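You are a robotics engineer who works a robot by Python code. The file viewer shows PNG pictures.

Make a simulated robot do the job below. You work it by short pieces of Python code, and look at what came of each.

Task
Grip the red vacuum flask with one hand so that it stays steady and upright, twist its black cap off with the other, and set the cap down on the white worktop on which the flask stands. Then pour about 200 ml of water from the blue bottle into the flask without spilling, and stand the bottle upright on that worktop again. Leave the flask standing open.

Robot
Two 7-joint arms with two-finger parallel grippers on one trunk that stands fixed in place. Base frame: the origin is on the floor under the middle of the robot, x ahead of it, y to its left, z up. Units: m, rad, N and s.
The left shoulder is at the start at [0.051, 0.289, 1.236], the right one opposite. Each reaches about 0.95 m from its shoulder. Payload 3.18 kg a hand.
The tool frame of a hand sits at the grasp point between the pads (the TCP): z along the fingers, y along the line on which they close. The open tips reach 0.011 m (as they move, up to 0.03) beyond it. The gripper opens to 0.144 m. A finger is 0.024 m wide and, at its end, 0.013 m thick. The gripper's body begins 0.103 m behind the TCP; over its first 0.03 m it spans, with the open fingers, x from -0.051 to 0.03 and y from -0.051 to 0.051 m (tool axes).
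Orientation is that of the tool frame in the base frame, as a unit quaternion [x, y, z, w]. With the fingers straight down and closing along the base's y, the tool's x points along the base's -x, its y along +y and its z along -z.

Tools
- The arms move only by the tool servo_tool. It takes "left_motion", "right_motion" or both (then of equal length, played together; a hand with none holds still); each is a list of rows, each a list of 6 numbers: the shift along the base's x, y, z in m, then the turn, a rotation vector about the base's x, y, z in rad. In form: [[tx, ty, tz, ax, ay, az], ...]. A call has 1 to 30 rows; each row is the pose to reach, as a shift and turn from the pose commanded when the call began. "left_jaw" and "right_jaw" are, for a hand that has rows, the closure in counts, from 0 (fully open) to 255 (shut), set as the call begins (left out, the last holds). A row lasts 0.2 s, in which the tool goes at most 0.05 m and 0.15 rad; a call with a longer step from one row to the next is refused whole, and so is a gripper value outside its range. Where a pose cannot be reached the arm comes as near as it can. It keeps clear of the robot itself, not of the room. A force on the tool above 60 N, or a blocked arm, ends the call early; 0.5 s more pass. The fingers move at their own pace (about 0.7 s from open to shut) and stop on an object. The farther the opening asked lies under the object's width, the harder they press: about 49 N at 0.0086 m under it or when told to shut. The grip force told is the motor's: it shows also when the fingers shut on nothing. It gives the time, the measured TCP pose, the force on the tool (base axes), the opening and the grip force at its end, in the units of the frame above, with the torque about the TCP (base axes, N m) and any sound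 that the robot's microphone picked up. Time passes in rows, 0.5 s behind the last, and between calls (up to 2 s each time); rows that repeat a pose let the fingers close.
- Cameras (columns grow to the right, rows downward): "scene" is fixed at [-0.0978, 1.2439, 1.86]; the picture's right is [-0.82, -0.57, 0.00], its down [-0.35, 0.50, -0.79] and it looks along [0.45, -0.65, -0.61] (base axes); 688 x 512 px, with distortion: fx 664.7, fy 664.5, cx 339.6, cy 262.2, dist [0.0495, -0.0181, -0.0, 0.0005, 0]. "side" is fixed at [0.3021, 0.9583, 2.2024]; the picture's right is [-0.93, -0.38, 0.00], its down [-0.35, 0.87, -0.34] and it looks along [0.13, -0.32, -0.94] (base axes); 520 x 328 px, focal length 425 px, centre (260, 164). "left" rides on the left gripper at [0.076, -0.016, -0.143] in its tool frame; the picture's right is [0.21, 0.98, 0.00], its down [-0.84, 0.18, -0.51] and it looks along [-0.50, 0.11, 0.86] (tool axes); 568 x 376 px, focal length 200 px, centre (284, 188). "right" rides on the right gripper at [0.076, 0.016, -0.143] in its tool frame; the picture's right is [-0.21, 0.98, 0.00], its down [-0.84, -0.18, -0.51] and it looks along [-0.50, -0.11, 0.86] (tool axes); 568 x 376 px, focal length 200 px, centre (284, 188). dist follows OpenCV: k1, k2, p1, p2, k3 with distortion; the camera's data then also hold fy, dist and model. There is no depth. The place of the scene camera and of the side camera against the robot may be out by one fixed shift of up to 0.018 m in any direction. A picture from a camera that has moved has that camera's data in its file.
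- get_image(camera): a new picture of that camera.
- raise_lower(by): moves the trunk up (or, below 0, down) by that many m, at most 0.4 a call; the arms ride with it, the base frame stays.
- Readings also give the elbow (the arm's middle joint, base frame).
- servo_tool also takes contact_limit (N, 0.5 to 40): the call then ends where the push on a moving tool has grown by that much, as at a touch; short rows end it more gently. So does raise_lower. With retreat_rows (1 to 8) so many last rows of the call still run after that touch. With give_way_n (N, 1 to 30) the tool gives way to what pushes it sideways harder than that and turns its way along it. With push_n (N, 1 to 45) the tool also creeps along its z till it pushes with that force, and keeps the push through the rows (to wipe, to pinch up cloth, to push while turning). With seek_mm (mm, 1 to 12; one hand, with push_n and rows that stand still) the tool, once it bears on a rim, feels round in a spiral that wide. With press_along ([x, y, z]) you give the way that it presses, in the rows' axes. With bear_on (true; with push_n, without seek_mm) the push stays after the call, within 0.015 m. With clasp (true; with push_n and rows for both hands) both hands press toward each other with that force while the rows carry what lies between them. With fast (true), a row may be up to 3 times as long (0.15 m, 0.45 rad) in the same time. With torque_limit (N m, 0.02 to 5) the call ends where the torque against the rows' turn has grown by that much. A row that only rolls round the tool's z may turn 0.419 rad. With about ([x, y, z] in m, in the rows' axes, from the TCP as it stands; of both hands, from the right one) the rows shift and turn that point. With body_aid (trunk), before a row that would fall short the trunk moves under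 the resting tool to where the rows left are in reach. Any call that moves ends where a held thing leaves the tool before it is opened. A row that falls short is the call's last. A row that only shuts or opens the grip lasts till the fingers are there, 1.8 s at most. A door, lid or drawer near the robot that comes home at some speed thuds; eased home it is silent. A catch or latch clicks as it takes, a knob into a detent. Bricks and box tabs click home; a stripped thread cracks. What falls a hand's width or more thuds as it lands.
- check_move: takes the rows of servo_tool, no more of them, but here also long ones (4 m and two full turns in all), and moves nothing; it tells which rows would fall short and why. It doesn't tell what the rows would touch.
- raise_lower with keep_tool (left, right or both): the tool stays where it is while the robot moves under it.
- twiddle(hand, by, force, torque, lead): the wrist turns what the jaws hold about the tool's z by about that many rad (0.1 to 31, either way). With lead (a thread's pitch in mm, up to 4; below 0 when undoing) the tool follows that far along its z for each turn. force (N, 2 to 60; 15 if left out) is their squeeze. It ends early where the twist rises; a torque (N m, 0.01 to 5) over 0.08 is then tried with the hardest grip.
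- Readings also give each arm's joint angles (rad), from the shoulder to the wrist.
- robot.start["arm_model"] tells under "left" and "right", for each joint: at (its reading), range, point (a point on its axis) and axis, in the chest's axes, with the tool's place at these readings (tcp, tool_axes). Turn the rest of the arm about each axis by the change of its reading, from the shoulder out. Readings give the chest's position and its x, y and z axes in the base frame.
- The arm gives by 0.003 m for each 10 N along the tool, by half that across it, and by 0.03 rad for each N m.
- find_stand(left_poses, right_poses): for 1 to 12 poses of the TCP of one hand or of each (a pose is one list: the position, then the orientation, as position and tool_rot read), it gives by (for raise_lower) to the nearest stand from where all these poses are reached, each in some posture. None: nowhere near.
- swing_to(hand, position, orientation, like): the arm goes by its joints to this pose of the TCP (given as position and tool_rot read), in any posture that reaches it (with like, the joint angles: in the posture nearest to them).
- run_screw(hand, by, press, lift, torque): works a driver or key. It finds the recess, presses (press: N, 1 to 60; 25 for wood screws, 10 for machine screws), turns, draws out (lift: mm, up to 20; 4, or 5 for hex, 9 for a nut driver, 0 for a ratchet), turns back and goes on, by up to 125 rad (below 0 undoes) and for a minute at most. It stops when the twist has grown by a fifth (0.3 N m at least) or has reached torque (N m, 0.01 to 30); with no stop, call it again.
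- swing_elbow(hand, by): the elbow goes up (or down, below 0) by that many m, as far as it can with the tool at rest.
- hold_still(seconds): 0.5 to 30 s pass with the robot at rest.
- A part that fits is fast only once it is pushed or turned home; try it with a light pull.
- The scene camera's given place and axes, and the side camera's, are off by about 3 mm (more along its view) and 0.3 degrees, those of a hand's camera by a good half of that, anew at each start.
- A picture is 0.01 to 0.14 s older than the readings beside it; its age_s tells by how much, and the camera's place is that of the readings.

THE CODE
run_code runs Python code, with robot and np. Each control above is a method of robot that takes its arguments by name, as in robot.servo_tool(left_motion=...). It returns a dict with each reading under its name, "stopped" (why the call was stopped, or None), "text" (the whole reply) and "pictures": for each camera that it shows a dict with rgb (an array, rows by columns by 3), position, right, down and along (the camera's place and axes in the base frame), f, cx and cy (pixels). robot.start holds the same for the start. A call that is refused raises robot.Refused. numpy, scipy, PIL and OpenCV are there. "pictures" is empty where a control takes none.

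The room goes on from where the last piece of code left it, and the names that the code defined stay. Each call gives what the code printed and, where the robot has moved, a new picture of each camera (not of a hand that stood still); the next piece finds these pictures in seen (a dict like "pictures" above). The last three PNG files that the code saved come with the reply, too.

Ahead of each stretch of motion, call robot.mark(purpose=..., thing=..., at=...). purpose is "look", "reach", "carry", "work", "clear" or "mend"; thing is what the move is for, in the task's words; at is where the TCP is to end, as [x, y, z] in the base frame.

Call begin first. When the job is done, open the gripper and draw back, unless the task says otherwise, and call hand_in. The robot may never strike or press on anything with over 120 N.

Request:
begin()

```text
The code runs in /workdir/runs/start0.
t: 0.0
left_position: [0.3302, 0.3689, 1.4344]
left_tool_rot: [0.0, 1.0, 0.0, 0.0]
left_wrist_force: [-0.7, -0.3, 0.3]
left_wrist_torque: [-0.02, -0.02, 0.0]
left_finger_gap: 0.1438
left_grip_force: 0.1
left_joint angles: [0.065, 2.477, 0.586, 1.588, -1.576, 2.56, 2.613]
left_elbow: [0.0565, 0.4976, 1.5342]
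right_position: [0.3409, 0.038, 1.375]
right_tool_rot: [0.001, 1.0, 0.001, -0.001]
right_wrist_force: [0.8, 0.2, 0.0]
right_wrist_torque: [-0.01, 0.01, 0.02]
right_finger_gap: 0.1433
right_grip_force: 0.1
right_joint angles: [2.449, 0.056, -1.492, 1.356, -1.56, 2.304, -2.527]
right_elbow: [0.28, -0.277, 1.5183]
trunk travel left (down, up): [-0.315, 0.054]
chest position: [0.0314, 0.0004, 1.2365]
chest axes: [[1.0, 0.0002, -0.0044], [-0.0002, 1.0, 0.0], [0.0044, 0.0, 1.0]]
at 0 s; pictures: scene, right, left, side
```

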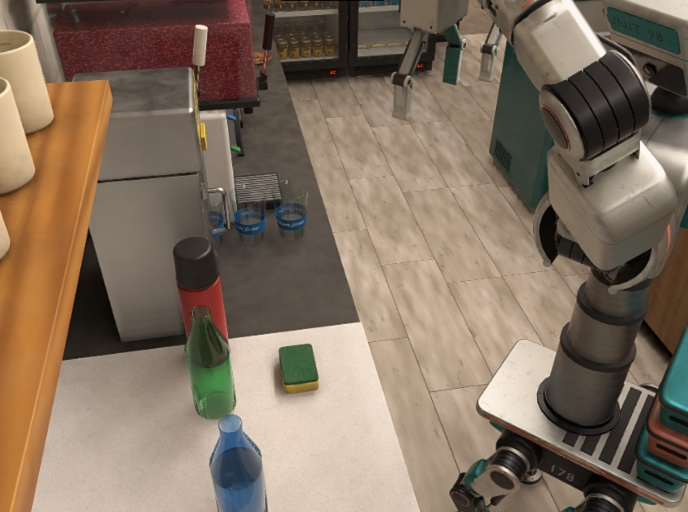

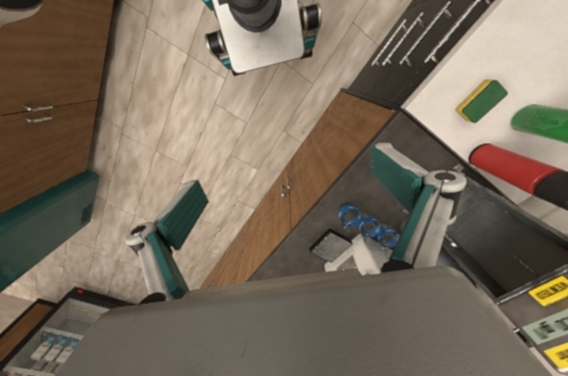

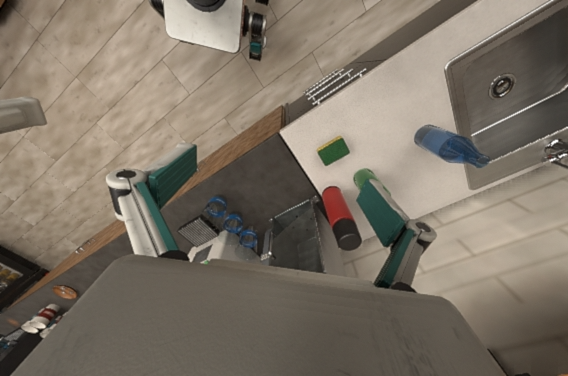

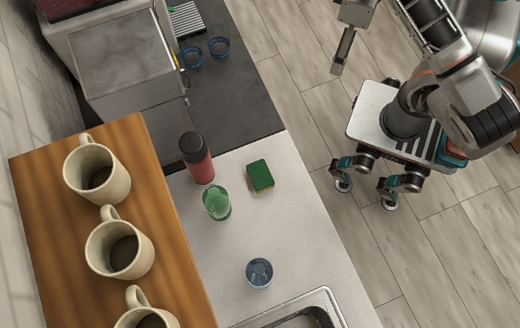

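```python
import cv2, json
from PIL import Image
S=robot.start
print(S.keys())
for k,p in S['pictures'].items():
    print(k,{a:(b if a!='rgb' else b.shape) for a,b in p.items()})
print(json.dumps(S['arm_model'],default=lambda x:np.array(x).tolist()))
def crop(p,box,sc,name):
    im=Image.fromarray(p['rgb']).crop(box); im=im.resize((im.width*sc,im.height*sc),Image.BICUBIC); im.save(name)
P=S['pictures']
crop(P['scene'],(140,220,360,512),4,'a.png')
crop(P['side'],(150,110,330,310),5,'b.png')
crop(P['left'],(270,80,520,280),4,'c.png')
```

```text
dict_keys(['stopped', 'text', 't', 'left_position', 'left_tool_rot', 'left_wrist_force', 'left_wrist_torque', 'left_finger_gap', 'left_grip_force', 'left_joint angles', 'left_elbow', 'right_position', 'right_tool_rot', 'right_wrist_force', 'right_wrist_torque', 'right_finger_gap', 'right_grip_force', 'right_joint angles', 'right_elbow', 'trunk travel left (down, up)', 'chest position', 'chest axes', 'pictures', 'arm_model'])
scene {'position': array([-0.0978,  1.2439,  1.86  ]), 'right': array([-0.8227, -0.5685,  0.    ]), 'down': array([-0.3467,  0.5017, -0.7925]), 'along': array([ 0.4505, -0.6519, -0.6099]), 'f': 664.7, 'cx': 339.6, 'cy': 262.2, 'fy': 664.5, 'dist': array([ 0.0495, -0.0181, -0.    ,  0.0005,  0.    ]), 'model': 'radial', 'age_s': 0.034, 'rgb': (512, 688, 3)}
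right {'position': array([0.2627, 0.054 , 1.5165]), 'right': array([0.2097, 0.9777, 0.0034]), 'down': array([ 0.8415, -0.1823,  0.5086]), 'along': array([ 0.4979, -0.1038, -0.861 ]), 'f': 200.0, 'cx': 284.0, 'cy': 188.0, 'age_s': 0.026, 'rgb': (376, 568, 3)}
left {'position': array([0.2528, 0.3529, 1.5778]), 'right': array([-2.106e-01,  9.776e-01, -1.000e-04]), 'down': array([0.8418, 0.1813, 0.5083]), 'along': array([ 0.497 ,  0.107 , -0.8612]), 'f': 200.0, 'cx': 284.0, 'cy': 188.0, 'age_s': 0.02, 'rgb': (376, 568, 3)}
side {'position': array([0.3021, 0.9583, 2.2024]), 'right': array([-0.9265, -0.3763,  0.    ]), 'down': array([-0.3538,  0.8712, -0.3404]), 'along': array([ 0.1281, -0.3153, -0.9403]), 'f': 424.6, 'cx': 260.0, 'cy': 164.0, 'age_s': 0.02, 'rgb': (328, 520, 3)}
{"left": {"at": [0.06493, 2.47715, 0.58608, 1.58895, -1.57551, 2.56005, 2.61328], "range": [[-1.15192, 2.96706], [-0.40143, 2.56563], [-2.56563, 2.56563], [0.03491, 2.51327], [-2.86234, 2.86234], [-2.86234, 2.86234], [-3.00197, 3.00197]], "point": [[0.02, 0.2156, 0.0], [0.02, 0.2886, 0.0], [0.0144, 0.3559, 0.0858], [0.0267, 0.4994, 0.2983], [0.1127, 0.4705, 0.3639], [0.2978, 0.3684, 0.4508], [0.298, 0.3684, 0.3958]], "axis": [[0.0, -1.0, 0.0], [0.9979, 0.0, 0.0649], [0.0511, -0.6167, -0.7856], [0.5853, 0.6558, -0.4768], [-0.81, 0.4465, -0.3801], [-0.4391, 0.7478, 0.4981], [-0.0045, 0.0001, 1.0]], "slides": [false, false, false, false, false, false, false], "tcp": [0.2989, 0.3684, 0.1998], "tool_axes": [[-1.0, -0.0004, -0.0045], [-0.0004, 1.0, -0.0001], [0.0045, -0.0001, -1.0]]}, "right": {"at": [2.4487, 0.05515, -1.49208, 1.35612, -1.56085, 2.30349, -2.52793], "range": [[-1.15192, 2.96706], [-0.40143, 2.56563], [-2.56563, 2.56563], [0.03491, 2.51327], [-2.86234, 2.86234], [-2.86234, 2.86234], [-3.00197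, 3.00197]], "point": [[0.02, -0.2156, 0.0], [0.02, -0.2886, 0.0], [0.0897, -0.2946, 0.0839], [0.2514, -0.2775, 0.2825], [0.283, -0.1825, 0.3327], [0.3083, 0.037, 0.3907], [0.3086, 0.0372, 0.3357]], "axis": [[0.0, -1.0, 0.0], [0.7694, 0.0, -0.6388], [0.6378, -0.0551, 0.7682], [-0.7698, -0.0785, 0.6335], [0.111, 0.9608, 0.2539], [-0.4954, 0.71, -0.5004], [0.0038, 0.0023, -1.0]], "slides": [false, false, false, false, false, false, false], "tcp": [0.3093, 0.0376, 0.1397], "tool_axes": [[-1.0, 0.002, -0.0038], [0.002, 1.0, 0.0023], [0.0038, 0.0023, -1.0]]}}
at 0 s; pictures: a.png, b.png, c.png
```

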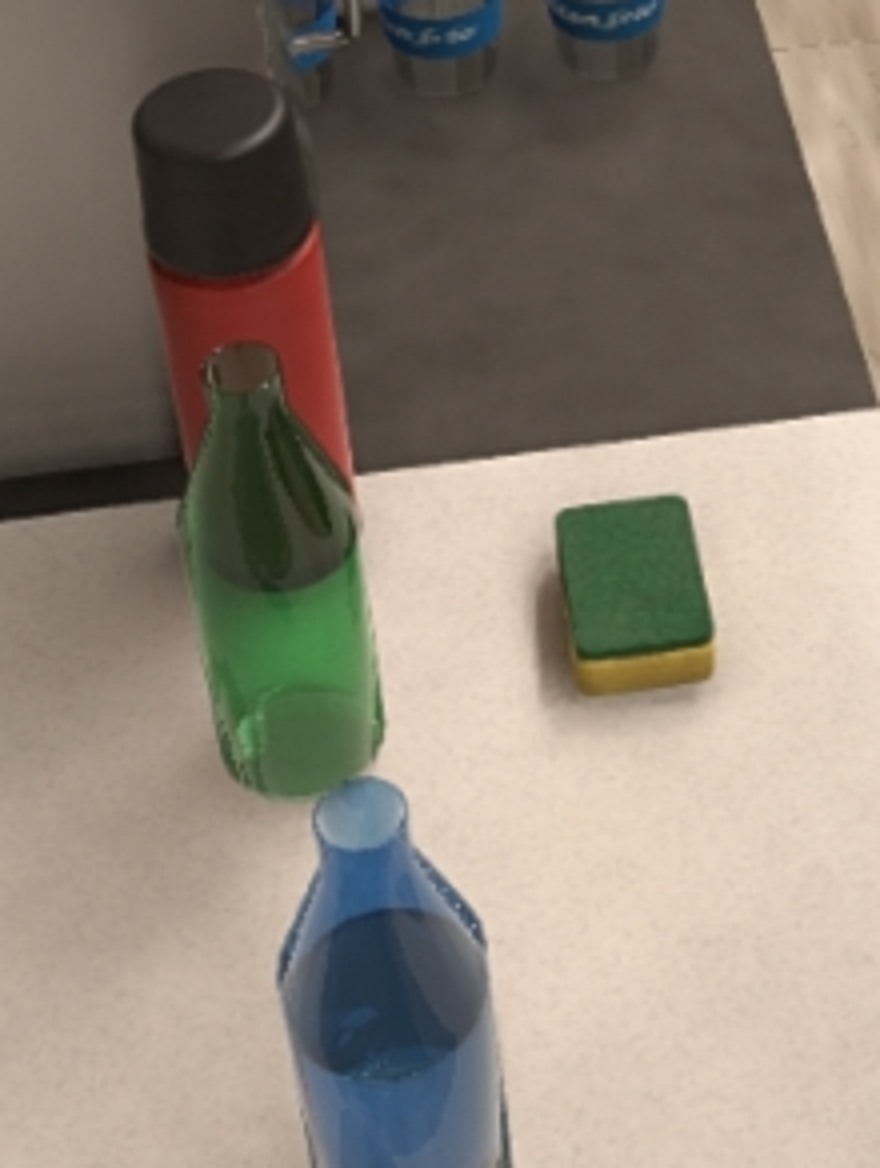

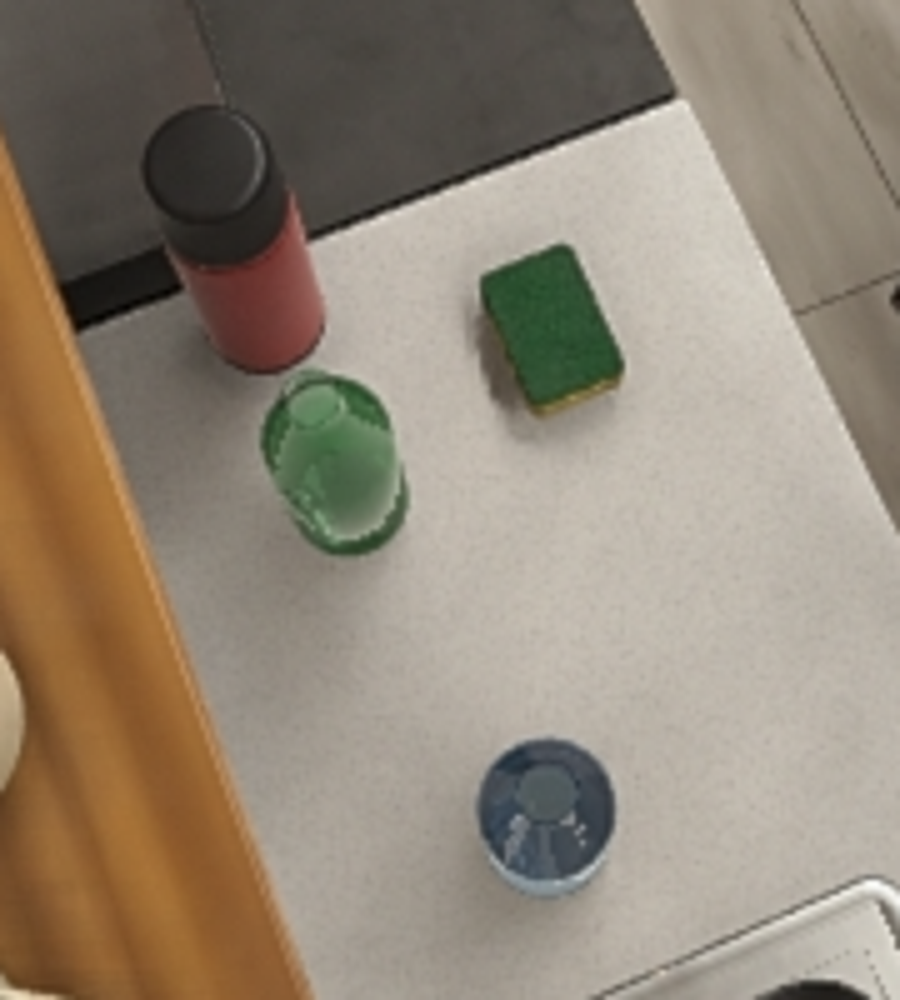

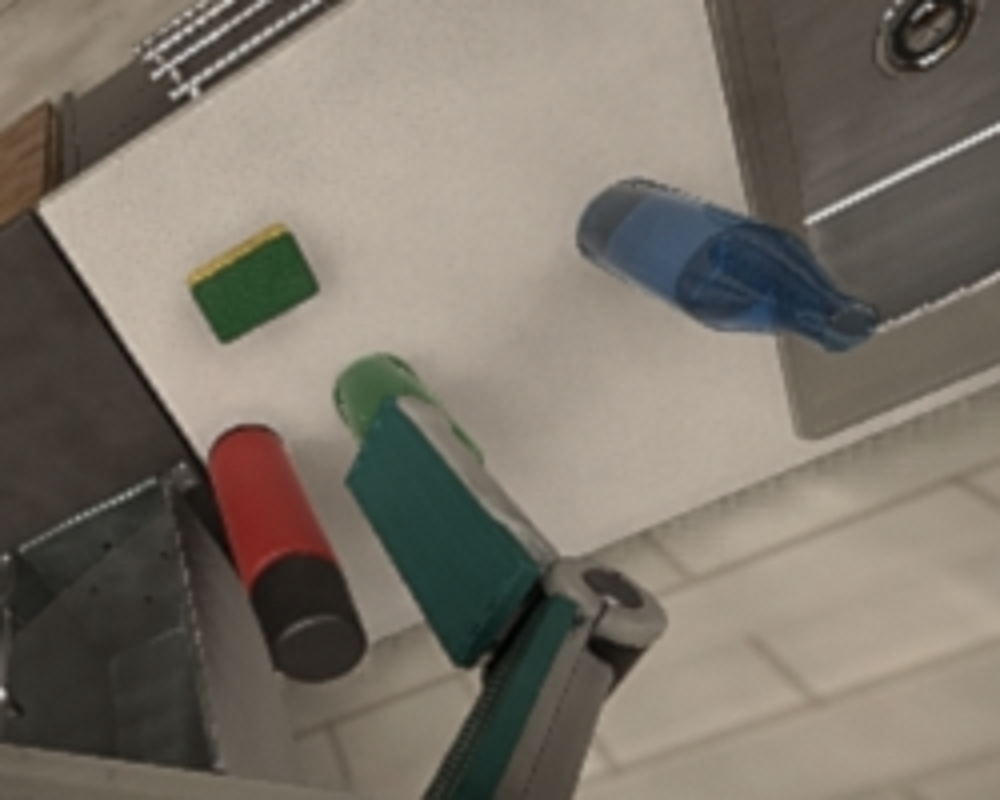

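```python
from scipy.spatial.transform import Rotation as R
np.set_printoptions(precision=4,suppress=True,linewidth=160)
def Kd(p):
    K=np.array([[p['f'],0,p['cx']],[0,p.get('fy',p['f']),p['cy']],[0,0,1.]]); d=np.array(p.get('dist',np.zeros(5)),float); return K,d
def ray(p,u,v):
    K,d=Kd(p); x,y=cv2.undistortPoints(np.array([[[u,v]]],float),K,d)[0,0]
    r=x*p['right']+y*p['down']+p['along']; return np.array(p['position']),r/np.linalg.norm(r)
def proj(p,X):
    K,d=Kd(p); X=np.atleast_2d(X)-p['position']; M=np.array([p['right'],p['down'],p['along']])
    return cv2.projectPoints((X@M.T).astype(float),np.zeros(3),np.zeros(3),K,d)[0].reshape(-1,2)
def tri(obs):
    A=np.zeros((3,3));b=np.zeros(3)
    for p,u,v in obs:
        o,r=ray(p,u,v); M=np.eye(3)-np.outer(r,r); A+=M;b+=M@o
    X=np.linalg.solve(A,b); return X,[np.round(proj(p,X)[0]-[u,v],1).tolist() for p,u,v in obs]
def onz(p,u,v,z):
    o,r=ray(p,u,v); return o+r*(z-o[2])/r[2]
sc=lambda x,y:(P['scene'],140+x/4,220+y/4)
sd=lambda x,y:(P['side'],150+x/5,110+y/5)
lf=lambda x,y:(P['left'],270+x/4,80+y/4)
print('cap top',tri([sc(210,114),sd(204,163),lf(320,648)]))
print('blue mouth',tri([sc(361,814),sd(547,793),lf(853,323)]))
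print('green mouth',tri([sc(242,368),sd(311,398)]))
print('corner',tri([sc(879,408),sd(682,98),lf(38,210)]))
print('sponge',tri([sc(686,494),sd(568,243),lf(190,288)]),tri([sc(556,511),sd(480,277),lf(225,345)]),tri([sc(715,643),sd(624,371),lf(289,230)]),tri([sc(577,660),sd(532,407),lf(320,288)]))
crop(P['scene'],(0,0,400,400),3,'a.png')
crop(P['side'],(0,0,400,328),3,'b.png')
crop(P['right'],(300,0,568,376),3,'c.png')
```

```text
cap top (array([0.6326, 0.6258, 1.1711]), [[2.8, 3.7], [0.3, 0.3], [-0.2, 3.2]])
blue mouth (array([0.3431, 0.8534, 1.1419]), [[4.0, 3.6], [1.2, 0.0], [-0.7, 4.1]])
green mouth (array([0.5337, 0.7179, 1.1509]), [[0.6, -0.1], [-0.3, 0.2]])
corner (array([0.4404, 0.3789, 0.9142]), [[3.4, 2.2], [0.6, -0.2], [0.3, 3.2]])
sponge (array([0.4674, 0.5137, 0.9457]), [[2.4, 2.5], [0.9, -0.3], [0.0, 2.6]]) (array([0.5107, 0.5579, 0.9465]), [[3.1, 2.3], [0.5, 0.1], [-0.1, 2.5]]) (array([0.404 , 0.5782, 0.9401]), [[2.1, 1.9], [0.8, -0.1], [-0.1, 2.4]]) (array([0.4477, 0.6218, 0.9397]), [[3.1, 2.4], [0.9, 0.2], [-0.3, 3.0]])
at 0 s; pictures: a.png, b.png, c.png
```

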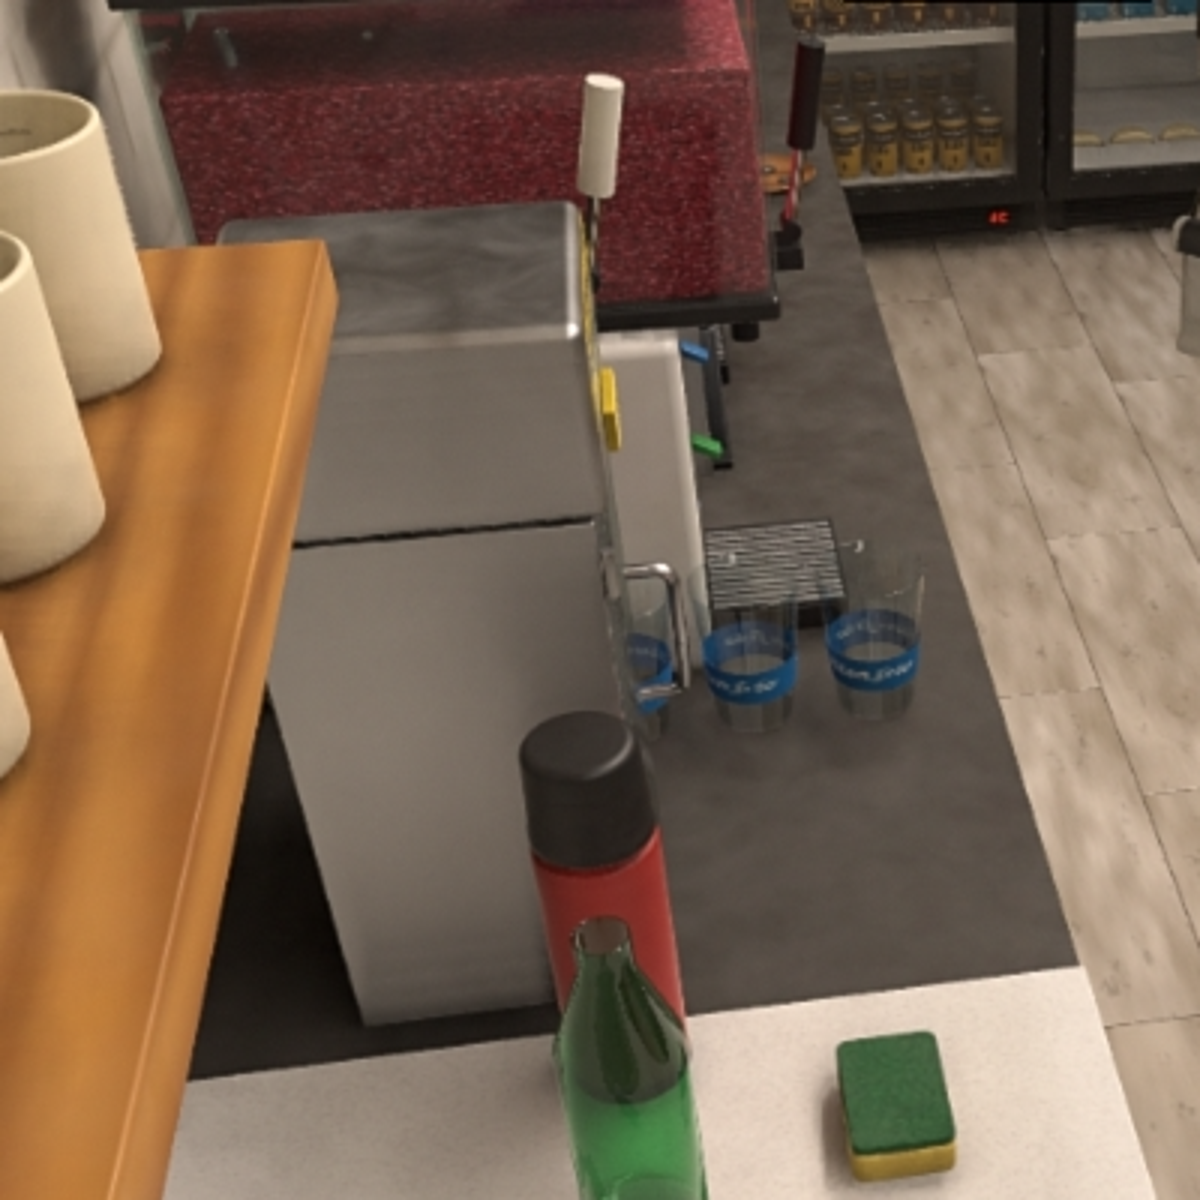

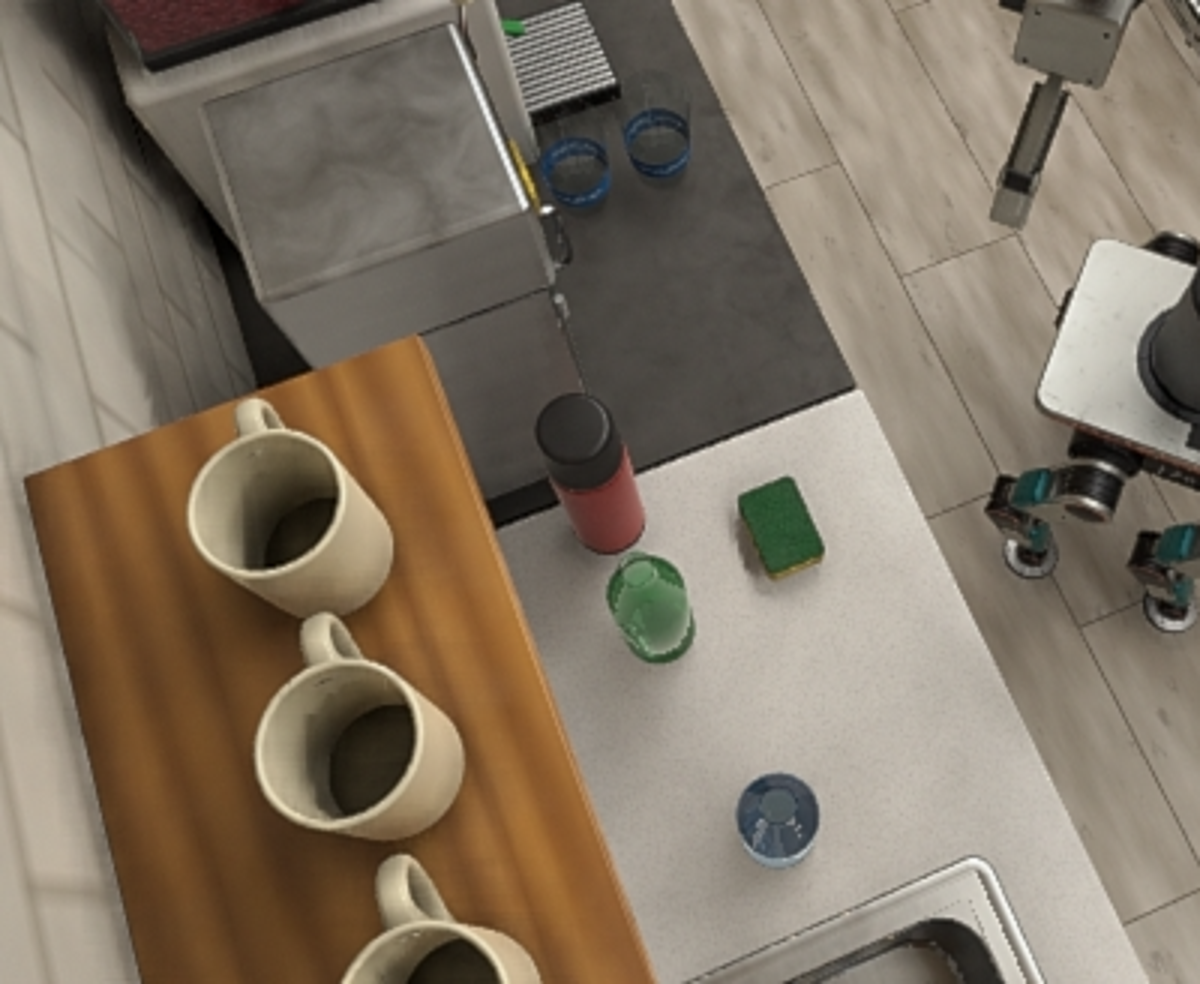

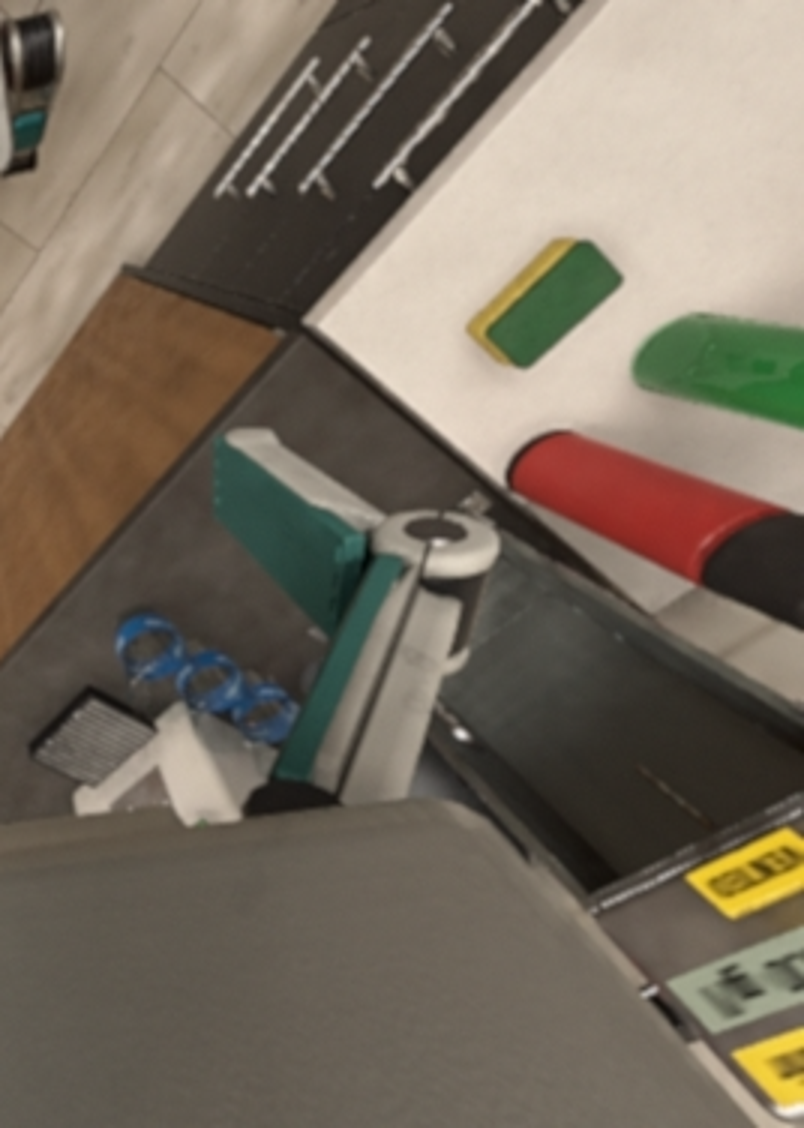

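```python
from scipy.optimize import least_squares
rt=lambda x,y:(P['right'],300+x/3,y/3)
sc3=lambda x,y:(P['scene'],x/3,y/3)
sd3=lambda x,y:(P['side'],x/3,y/3)
pts={'cap':[sc(210,114),sd(204,163),lf(320,648)],
'blue':[sc(361,814),sd(547,793),lf(853,323)],
'green':[sc(242,368),sd(311,398)],
'corner':[sc(879,408),sd(682,98),lf(38,210),rt(313,322)],
's1':[sc(686,494),sd(568,243),lf(190,288),rt(486,331)],
's2':[sc(556,511),sd(480,277),lf(225,345),rt(523,370)],
's3':[sc(715,643),sd(624,371),lf(289,230),rt(586,238)],
's4':[sc(577,660),sd(532,407),lf(320,288),rt(625,280)],
'shelf':[sc3(324,240),sd3(416,334)],
'm1':[sc3(574,331),sd3(527,207)],
'm2':[sc3(572,204),sd3(452,24)],
'm3':[sc3(222,224),sd3(203,103)],
'm4':[sc3(594,520),sd3(551,287)],
}
names=['scene','side','left','right']
def nm(p): return [k for k in names if P[k] is p][0]
def adj(p,dp,dr):
    q=dict(p); Rm=R.from_rotvec(dr).as_matrix()
    q['position']=p['position']+dp
    for a in('right','down','along'): q[a]=Rm@p[a]
    return q
def cams(x):
    sh=x[:3]; C={}
    for i,k in enumerate(names):
        C[k]=adj(P[k],x[3+6*i:6+6*i]+(sh if i<2 else 0),x[6+6*i:9+6*i])
    return C
def res(x):
    C=cams(x); r=[x[:3]/0.012]
    for i in range(4):
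        s=1 if i<2 else .55
        r+= [x[3+6*i:6+6*i]/(0.002*s),x[6+6*i:9+6*i]/(0.0035*s)]
    for j,(k,ob) in enumerate(pts.items()):
        X=x[27+3*j:30+3*j]
        for p,u,v in ob: r.append((proj(C[nm(p)],X)[0]-[u,v])/0.6)
    return np.concatenate(r)
x0=np.concatenate([np.zeros(27)]+[tri(o)[0] for o in pts.values()])
sol=least_squares(res,x0,x_scale=0.01); x=sol.x; print(sol.cost,x[:3],x[3:27].reshape(4,6))
for j,k in enumerate(pts): print(k,x[27+3*j:30+3*j])
C=cams(x); xcal=x[:27].copy()
zt=x[27+9+2]
for n,(u,v) in {'front':(1150/3,984/3),'sideedge':(497/3,527/3),'sinkcorner':(985/3,853/3),'sink2':(690/3,984/3),'greenbase':(150+352/5,110+499/5),'flaskbase':(150+267/5,110+318/5),'bluebase':(150+546/5,110+836/5)}.items(): print(n,onz(C['side'],u,v,zt))
print('wall',onz(C['left'],270+590/4,80+555/4,zt),onz(C['left'],270+1000/4,80+368/4,zt))
zs=x[27+3*8+2]
print('shelf',onz(C['side'],655/3,984/3,zs),onz(C['side'],25/3,478/3,zs),onz(C['scene'],108/3,1200/3,zs))
```

```text
19.332302763199394 [-0.0098 -0.003  -0.0065] [[ 0.0003 -0.0002 -0.001   0.0024  0.0016 -0.0043]
 [-0.0006  0.0001  0.0008 -0.0002  0.0008  0.0019]
 [-0.0002  0.      0.0001  0.0003  0.0008 -0.0006]
 [ 0.0003  0.     -0.0001 -0.0006 -0.0009  0.0008]]
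cap [0.6223 0.6235 1.1688]
blue [0.3348 0.8519 1.1392]
green [0.5235 0.7126 1.1388]
corner [0.4315 0.3762 0.9056]
s1 [0.4587 0.5115 0.9399]
s2 [0.5033 0.555  0.9391]
s3 [0.3949 0.5776 0.9365]
s4 [0.4385 0.6215 0.9373]
shelf [0.6312 0.7094 1.4974]
m1 [0.6591 0.5467 1.3851]
m2 [0.7854 0.4194 1.3856]
m3 [0.9278 0.5607 1.3867]
m4 [0.6601 0.5511 1.2704]
front [-0.0437  0.8484  0.9056]
sideedge [0.7319 0.6736 0.9056]
sinkcorner [0.14   0.7943 0.9056]
sink2 [0.3591 1.0129 0.9056]
greenbase [0.5242 0.7096 0.9056]
flaskbase [0.6231 0.6216 0.9056]
bluebase [0.3354 0.8522 0.9056]
wall [0.6694 1.0286 0.9056] [0.3876 1.2819 0.9056]
shelf [0.3448 0.9933 1.4974] [0.7997 0.8803 1.4974] [0.236  1.1061 1.4974]
at 0 s; pictures: none, as the robot has not moved
```

```python
U=np.array([1,1,0])/2**.5; V=np.array([-1,1,0])/2**.5; Z=np.array([0,0,1.])
def uv(u,v,z): return u*U+v*V+z*Z
def touv(p): p=np.array(p); return np.array([p@U,p@V,p[...,2]]).T
def ori(yaw,pitch,roll=0):
    # tool z heading yaw (deg), pitch below horizontal (deg); camera side (tool +x) up for roll 0
    y,p=np.radians([yaw,pitch]); z=np.array([np.cos(y)*np.cos(p),np.sin(y)*np.cos(p),-np.sin(p)])
    x=np.array([np.cos(y)*np.sin(p),np.sin(y)*np.sin(p),np.cos(p)]); 
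    return R.from_matrix(np.array([x,np.cross(z,x),z]).T)*R.from_rotvec([0,0,np.radians(roll)])
def pose(p,r): return list(map(float,p))+list(map(float,r.as_quat()))
for name,kw in {'R cap in place':dict(right_poses=[pose([.6225,.6225,1.14],ori(58,0))]),
 'R cap near corner horiz':dict(right_poses=[pose(uv(.63,.02,1.14),ori(60,0))]),
 'R cap near corner top':dict(right_poses=[pose(uv(.62,.01,1.14),ori(60,90))]),
 'R capdown 45':dict(right_poses=[pose(uv(.63,.02,.94),ori(62,45))]),
 'R capdown 30':dict(right_poses=[pose(uv(.63,.02,.94),ori(62,30))]),
 'L flask':dict(left_poses=[pose([.6225,.6225,1.02],ori(45,0))]),
 'L blue':dict(left_poses=[pose([.335,.852,1.0],ori(45,0))])}.items():
    r=robot.find_stand(**kw); print(name,r['text'])
print(r.keys())
```

```text
R cap in place by: None
R cap near corner horiz by: None
R cap near corner top by: None
R capdown 45 by: None
R capdown 30 by: None
L flask by: 0.0
L blue by: 0.0
dict_keys(['stopped', 'text', 'by', 'pictures'])
at 0 s; pictures: scene, side
```

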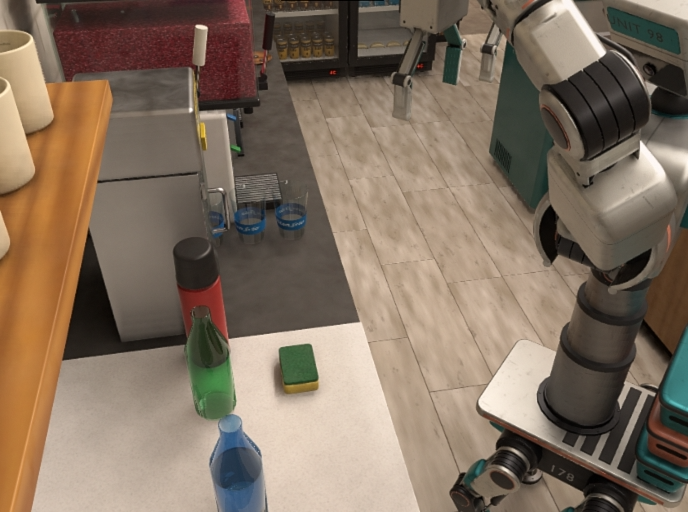

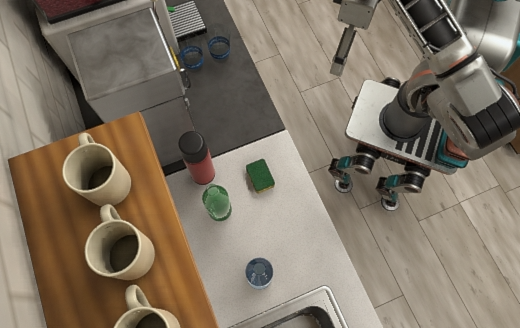

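```python
AM={h:{k:np.array(v) for k,v in S['arm_model'][h].items()} for h in('left','right')}
CH=np.array(S['chest position']); CA=np.array(S['chest axes']).T
def rod(a,t):
    K=np.array([[0,-a[2],a[1]],[a[2],0,-a[0]],[-a[1],a[0],0]]); return np.eye(3)+np.sin(t)*K+(1-np.cos(t))*K@K
def fk(h,q,ch=None,ca=None):
    ch=CH if ch is None else ch; ca=CA if ca is None else ca
    m=AM[h]; Rm=np.eye(3); t=np.zeros(3); js=[]; ax=[]
    for i in range(7):
        a=m['axis'][i]/np.linalg.norm(m['axis'][i]); p=m['point'][i]
        js.append(Rm@p+t); ax.append(Rm@a)
        Ri=rod(a,q[i]-m['at'][i]); t=t+Rm@(p-Ri@p); Rm=Rm@Ri
    return ch+ca@(Rm@m['tcp']+t), ca@Rm@m['tool_axes'].T, ch+np.array(js)@ca.T, np.array(ax)@ca.T
def ik(h,p,r,q0,ch=None,ca=None,w=0.003,mg=0.04):
    m=AM[h]; Rt=r.as_matrix(); q0=np.array(q0,float)
    def f(q):
        a,b,_,_=fk(h,q,ch,ca); return np.concatenate([a-p,0.25*R.from_matrix(b@Rt.T).as_rotvec(),w*(q-q0)])
    def J(q):
        a,b,js,ax=fk(h,q,ch,ca); return np.vstack([np.cross(ax,a-js).T,0.25*ax.T,w*np.eye(7)])
    lo,hi=m['range'][:,0]+mg,m['range'][:,1]-mg
    s=least_squares(f,np.clip(q0,lo+1e-6,hi-1e-6),J,bounds=(lo,hi),max_nfev=80); return s.x,np.linalg.norm(s.fun[:6])
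rng=np.random.default_rng(0)
def iks(h,p,r,n=12,**k):
    m=AM[h]; return sorted([ik(h,p,r,rng.uniform(m['range'][:,0],m['range'][:,1]),w=1e-4,**k) for _ in range(n)],key=lambda a:a[1])
for h in AM: print(fk(h,S[h+'_joint angles'])[0],fk(h,np.zeros(7))[0],fk(h,np.zeros(7))[1],fk(h,np.zeros(7))[2],fk(h,np.zeros(7))[3])
for z in (0.95,1.0,1.05,1.14):
  for y in (0.36,0.38,0.40,0.42,0.43,0.44,0.45):
    print(z,y,[robot.find_stand(right_poses=[pose([.43,y,z],ori(yaw,0))])['by'] for yaw in (70,80,90)])
```

```text
[0.3313 0.3691 1.4352] [0.0472 0.2888 0.2854] [[-1.     -0.0002 -0.0044]
 [-0.0002  1.     -0.0003]
 [ 0.0044 -0.0003 -1.    ]] [[0.0514 0.216  1.2364]
 [0.0513 0.289  1.2364]
 [0.0508 0.289  1.1272]
 [0.081  0.289  0.8723]
 [0.0493 0.2889 0.7649]
 [0.0482 0.2889 0.5364]
 [0.048  0.2888 0.4814]] [[ 0.0002 -1.      0.    ]
 [ 1.      0.0002 -0.0044]
 [ 0.0044  0.0001  1.    ]
 [ 0.0002 -1.      0.0001]
 [ 0.0044  0.0002  1.    ]
 [ 0.0024 -0.8658  0.5004]
 [ 0.0044  0.0003  1.    ]]
[0.3411 0.0378 1.3752] [ 0.047  -0.2883  0.2854] [[-1.     -0.0002 -0.0045]
 [-0.0002  1.      0.    ]
 [ 0.0045  0.     -1.    ]] [[ 0.0514 -0.2152  1.2364]
 [ 0.0515 -0.2882  1.2364]
 [ 0.0509 -0.2882  1.1272]
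 [ 0.0811 -0.2882  0.8723]
 [ 0.0493 -0.2882  0.7649]
 [ 0.0483 -0.2882  0.5364]
 [ 0.0479 -0.2882  0.4814]] [[ 0.0002 -1.      0.    ]
 [-1.     -0.0002  0.0044]
 [-0.0044  0.     -1.    ]
 [ 0.0002 -1.     -0.    ]
 [-0.0043  0.     -1.    ]
 [-0.002  -0.8659 -0.5002]
 [-0.0045  0.     -1.    ]]
0.95 0.36 [-0.1, -0.1, -0.1]
0.95 0.38 [-0.1, -0.1, -0.2]
0.95 0.4 [-0.1, -0.1, -0.2]
0.95 0.42 [None, -0.1, -0.1]
0.95 0.43 [None, None, -0.2]
0.95 0.44 [None, None, None]
0.95 0.45 [None, None, None]
1.0 0.36 [0.0, -0.1, -0.1]
1.0 0.38 [-0.1, -0.1, -0.1]
1.0 0.4 [-0.1, -0.1, -0.2]
1.0 0.42 [None, -0.1, -0.2]
1.0 0.43 [None, -0.1, -0.2]
1.0 0.44 [None, None, None]
1.0 0.45 [None, None, None]
1.05 0.36 [0.0, 0.0, -0.1]
1.05 0.38 [0.0, -0.1, -0.1]
1.05 0.4 [-0.1, -0.1, -0.1]
1.05 0.42 [-0.1, -0.1, -0.2]
1.05 0.43 [None, None, -0.1]
1.05 0.44 [None, None, None]
1.05 0.45 [None, None, None]
1.14 0.36 [0.0, 0.0, 0.0]
1.14 0.38 [0.0, 0.0, -0.1]
1.14 0.4 [0.0, 0.0, -0.1]
1.14 0.42 [None, 0.0, -0.1]
1.14 0.43 [None, 0.0, -0.1]
1.14 0.44 [None, None, None]
1.14 0.45 [None, None, None]
at 0 s; pictures: scene, side
```

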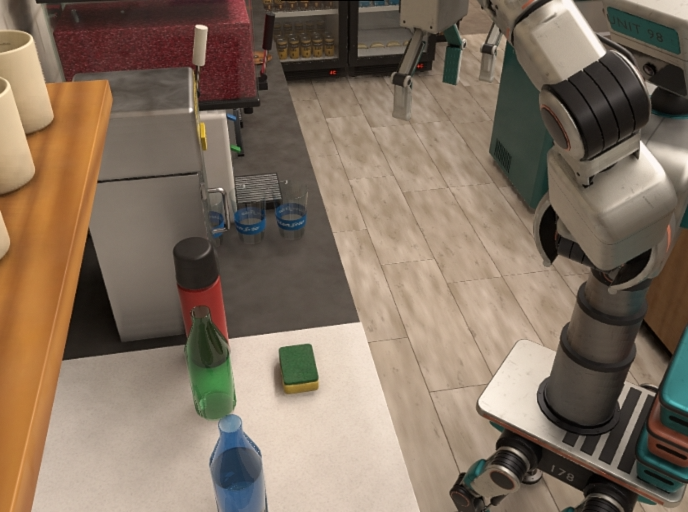

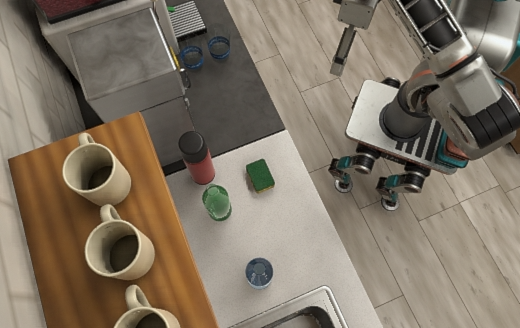

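```python
def cal(k,p):
    i=names.index(k)
    if i<2: return adj(p,xcal[3+6*i:6+6*i]+xcal[:3],xcal[6+6*i:9+6*i])
    return p
def grab(k,n=4):
    ps=[robot.get_image(camera=k)['pictures'][k] for _ in range(n)]
    p=dict(ps[-1]); p['rgb']=np.mean([q['rgb'] for q in ps],0).round().astype(np.uint8); return cal(k,p)
G0={k:grab(k) for k in names}
def view(p,box,s,curves=(),gain=1.):
    im=np.array(Image.fromarray(p['rgb']).crop(box).resize(((box[2]-box[0])*s,(box[3]-box[1])*s),Image.BICUBIC))
    im=np.ascontiguousarray((255*(im/255.)**(1/gain)).astype(np.uint8))
    for c in curves:
        for u,v in (proj(p,c)-box[:2])*s:
            if abs(u)<1e4 and abs(v)<1e4: cv2.circle(im,(int(u),int(v)),1,(255,255,0),-1)
    return im
def rings(c,prof,Rm=np.eye(3),n=48):
    a=np.linspace(0,2*np.pi,n,endpoint=False)
    return [np.array(c)+np.c_[r*np.cos(a),r*np.sin(a),a*0+h]@Rm.T for r,h in prof]
def save(ims,name):
    H=max(i.shape[0] for i in ims); Image.fromarray(np.hstack([np.pad(i,((0,H-i.shape[0]),(0,4),(0,0))) for i in ims])).save(name)
ZT=0.905
F0=np.array([.6225,.623,ZT]); B0=np.array([.335,.852,ZT])
fl=rings(F0,[(.036,0),(.036,.2),(.032,.264)])
bl=rings(B0,[(.036,0),(.036,.16),(.014,.234)])
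save([view(G0['scene'],(160,225,250,380),6,fl,1.4),view(G0['side'],(168,120,228,195),8,fl,1.4),view(G0['left'],(310,175,375,260),7,fl,1.4)],'a.png')
save([view(G0['scene'],(195,405,280,512),7,bl,1.4),view(G0['side'],(238,250,283,297),9,bl,1.4),view(G0['left'],(405,112,500,180),7,bl,1.4)],'b.png')
save([view(G0['scene'],(370,0,560,140),4),view(G0['side'],(310,0,520,160),4)],'c.png')
# finger outline in the tool frame
Rl=R.from_quat(S['left_tool_rot']); pl=np.array(S['left_position'])
for n,(u,v) in {'knuckle c':(124,176),'knuckle outer':(106,178),'tip':(195,145),'pad root':(150,177)}.items():
    o,r=ray(P['left'],u,v); o=Rl.inv().apply(o-pl); r=Rl.inv().apply(r); print(n,o+r*(0.013-o[0])/r[0])
print('handle',tri([(C['scene'],672/3,570/3),(C['side'],552/3,210/3)]),tri([(C['scene'],686/3,685/3),(C['side'],570/3,257/3)]))
print('dark corner',tri([(C['side'],150+674/5,110+92/5),(C['left'],270+32/4,80+213/4),(C['right'],300+300/3,333/3)]))
```

```text
knuckle c [ 0.013  -0.0878 -0.05  ]
knuckle outer [ 0.013  -0.0934 -0.0545]
tip [ 0.013  -0.0737  0.0091]
pad root [ 0.013  -0.0767 -0.0466]
handle (array([0.7468, 0.4144, 1.1368]), [[-1.0, 0.3], [0.6, -0.3]]) (array([0.7484, 0.4103, 1.0393]), [[0.0, 0.0], [-0.1, 0.1]])
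dark corner (array([0.439 , 0.3702, 0.893 ]), [[0.1, 0.5], [-0.6, -0.0], [0.4, 0.3]])
at 0 s; pictures: a.png, b.png, c.png
```

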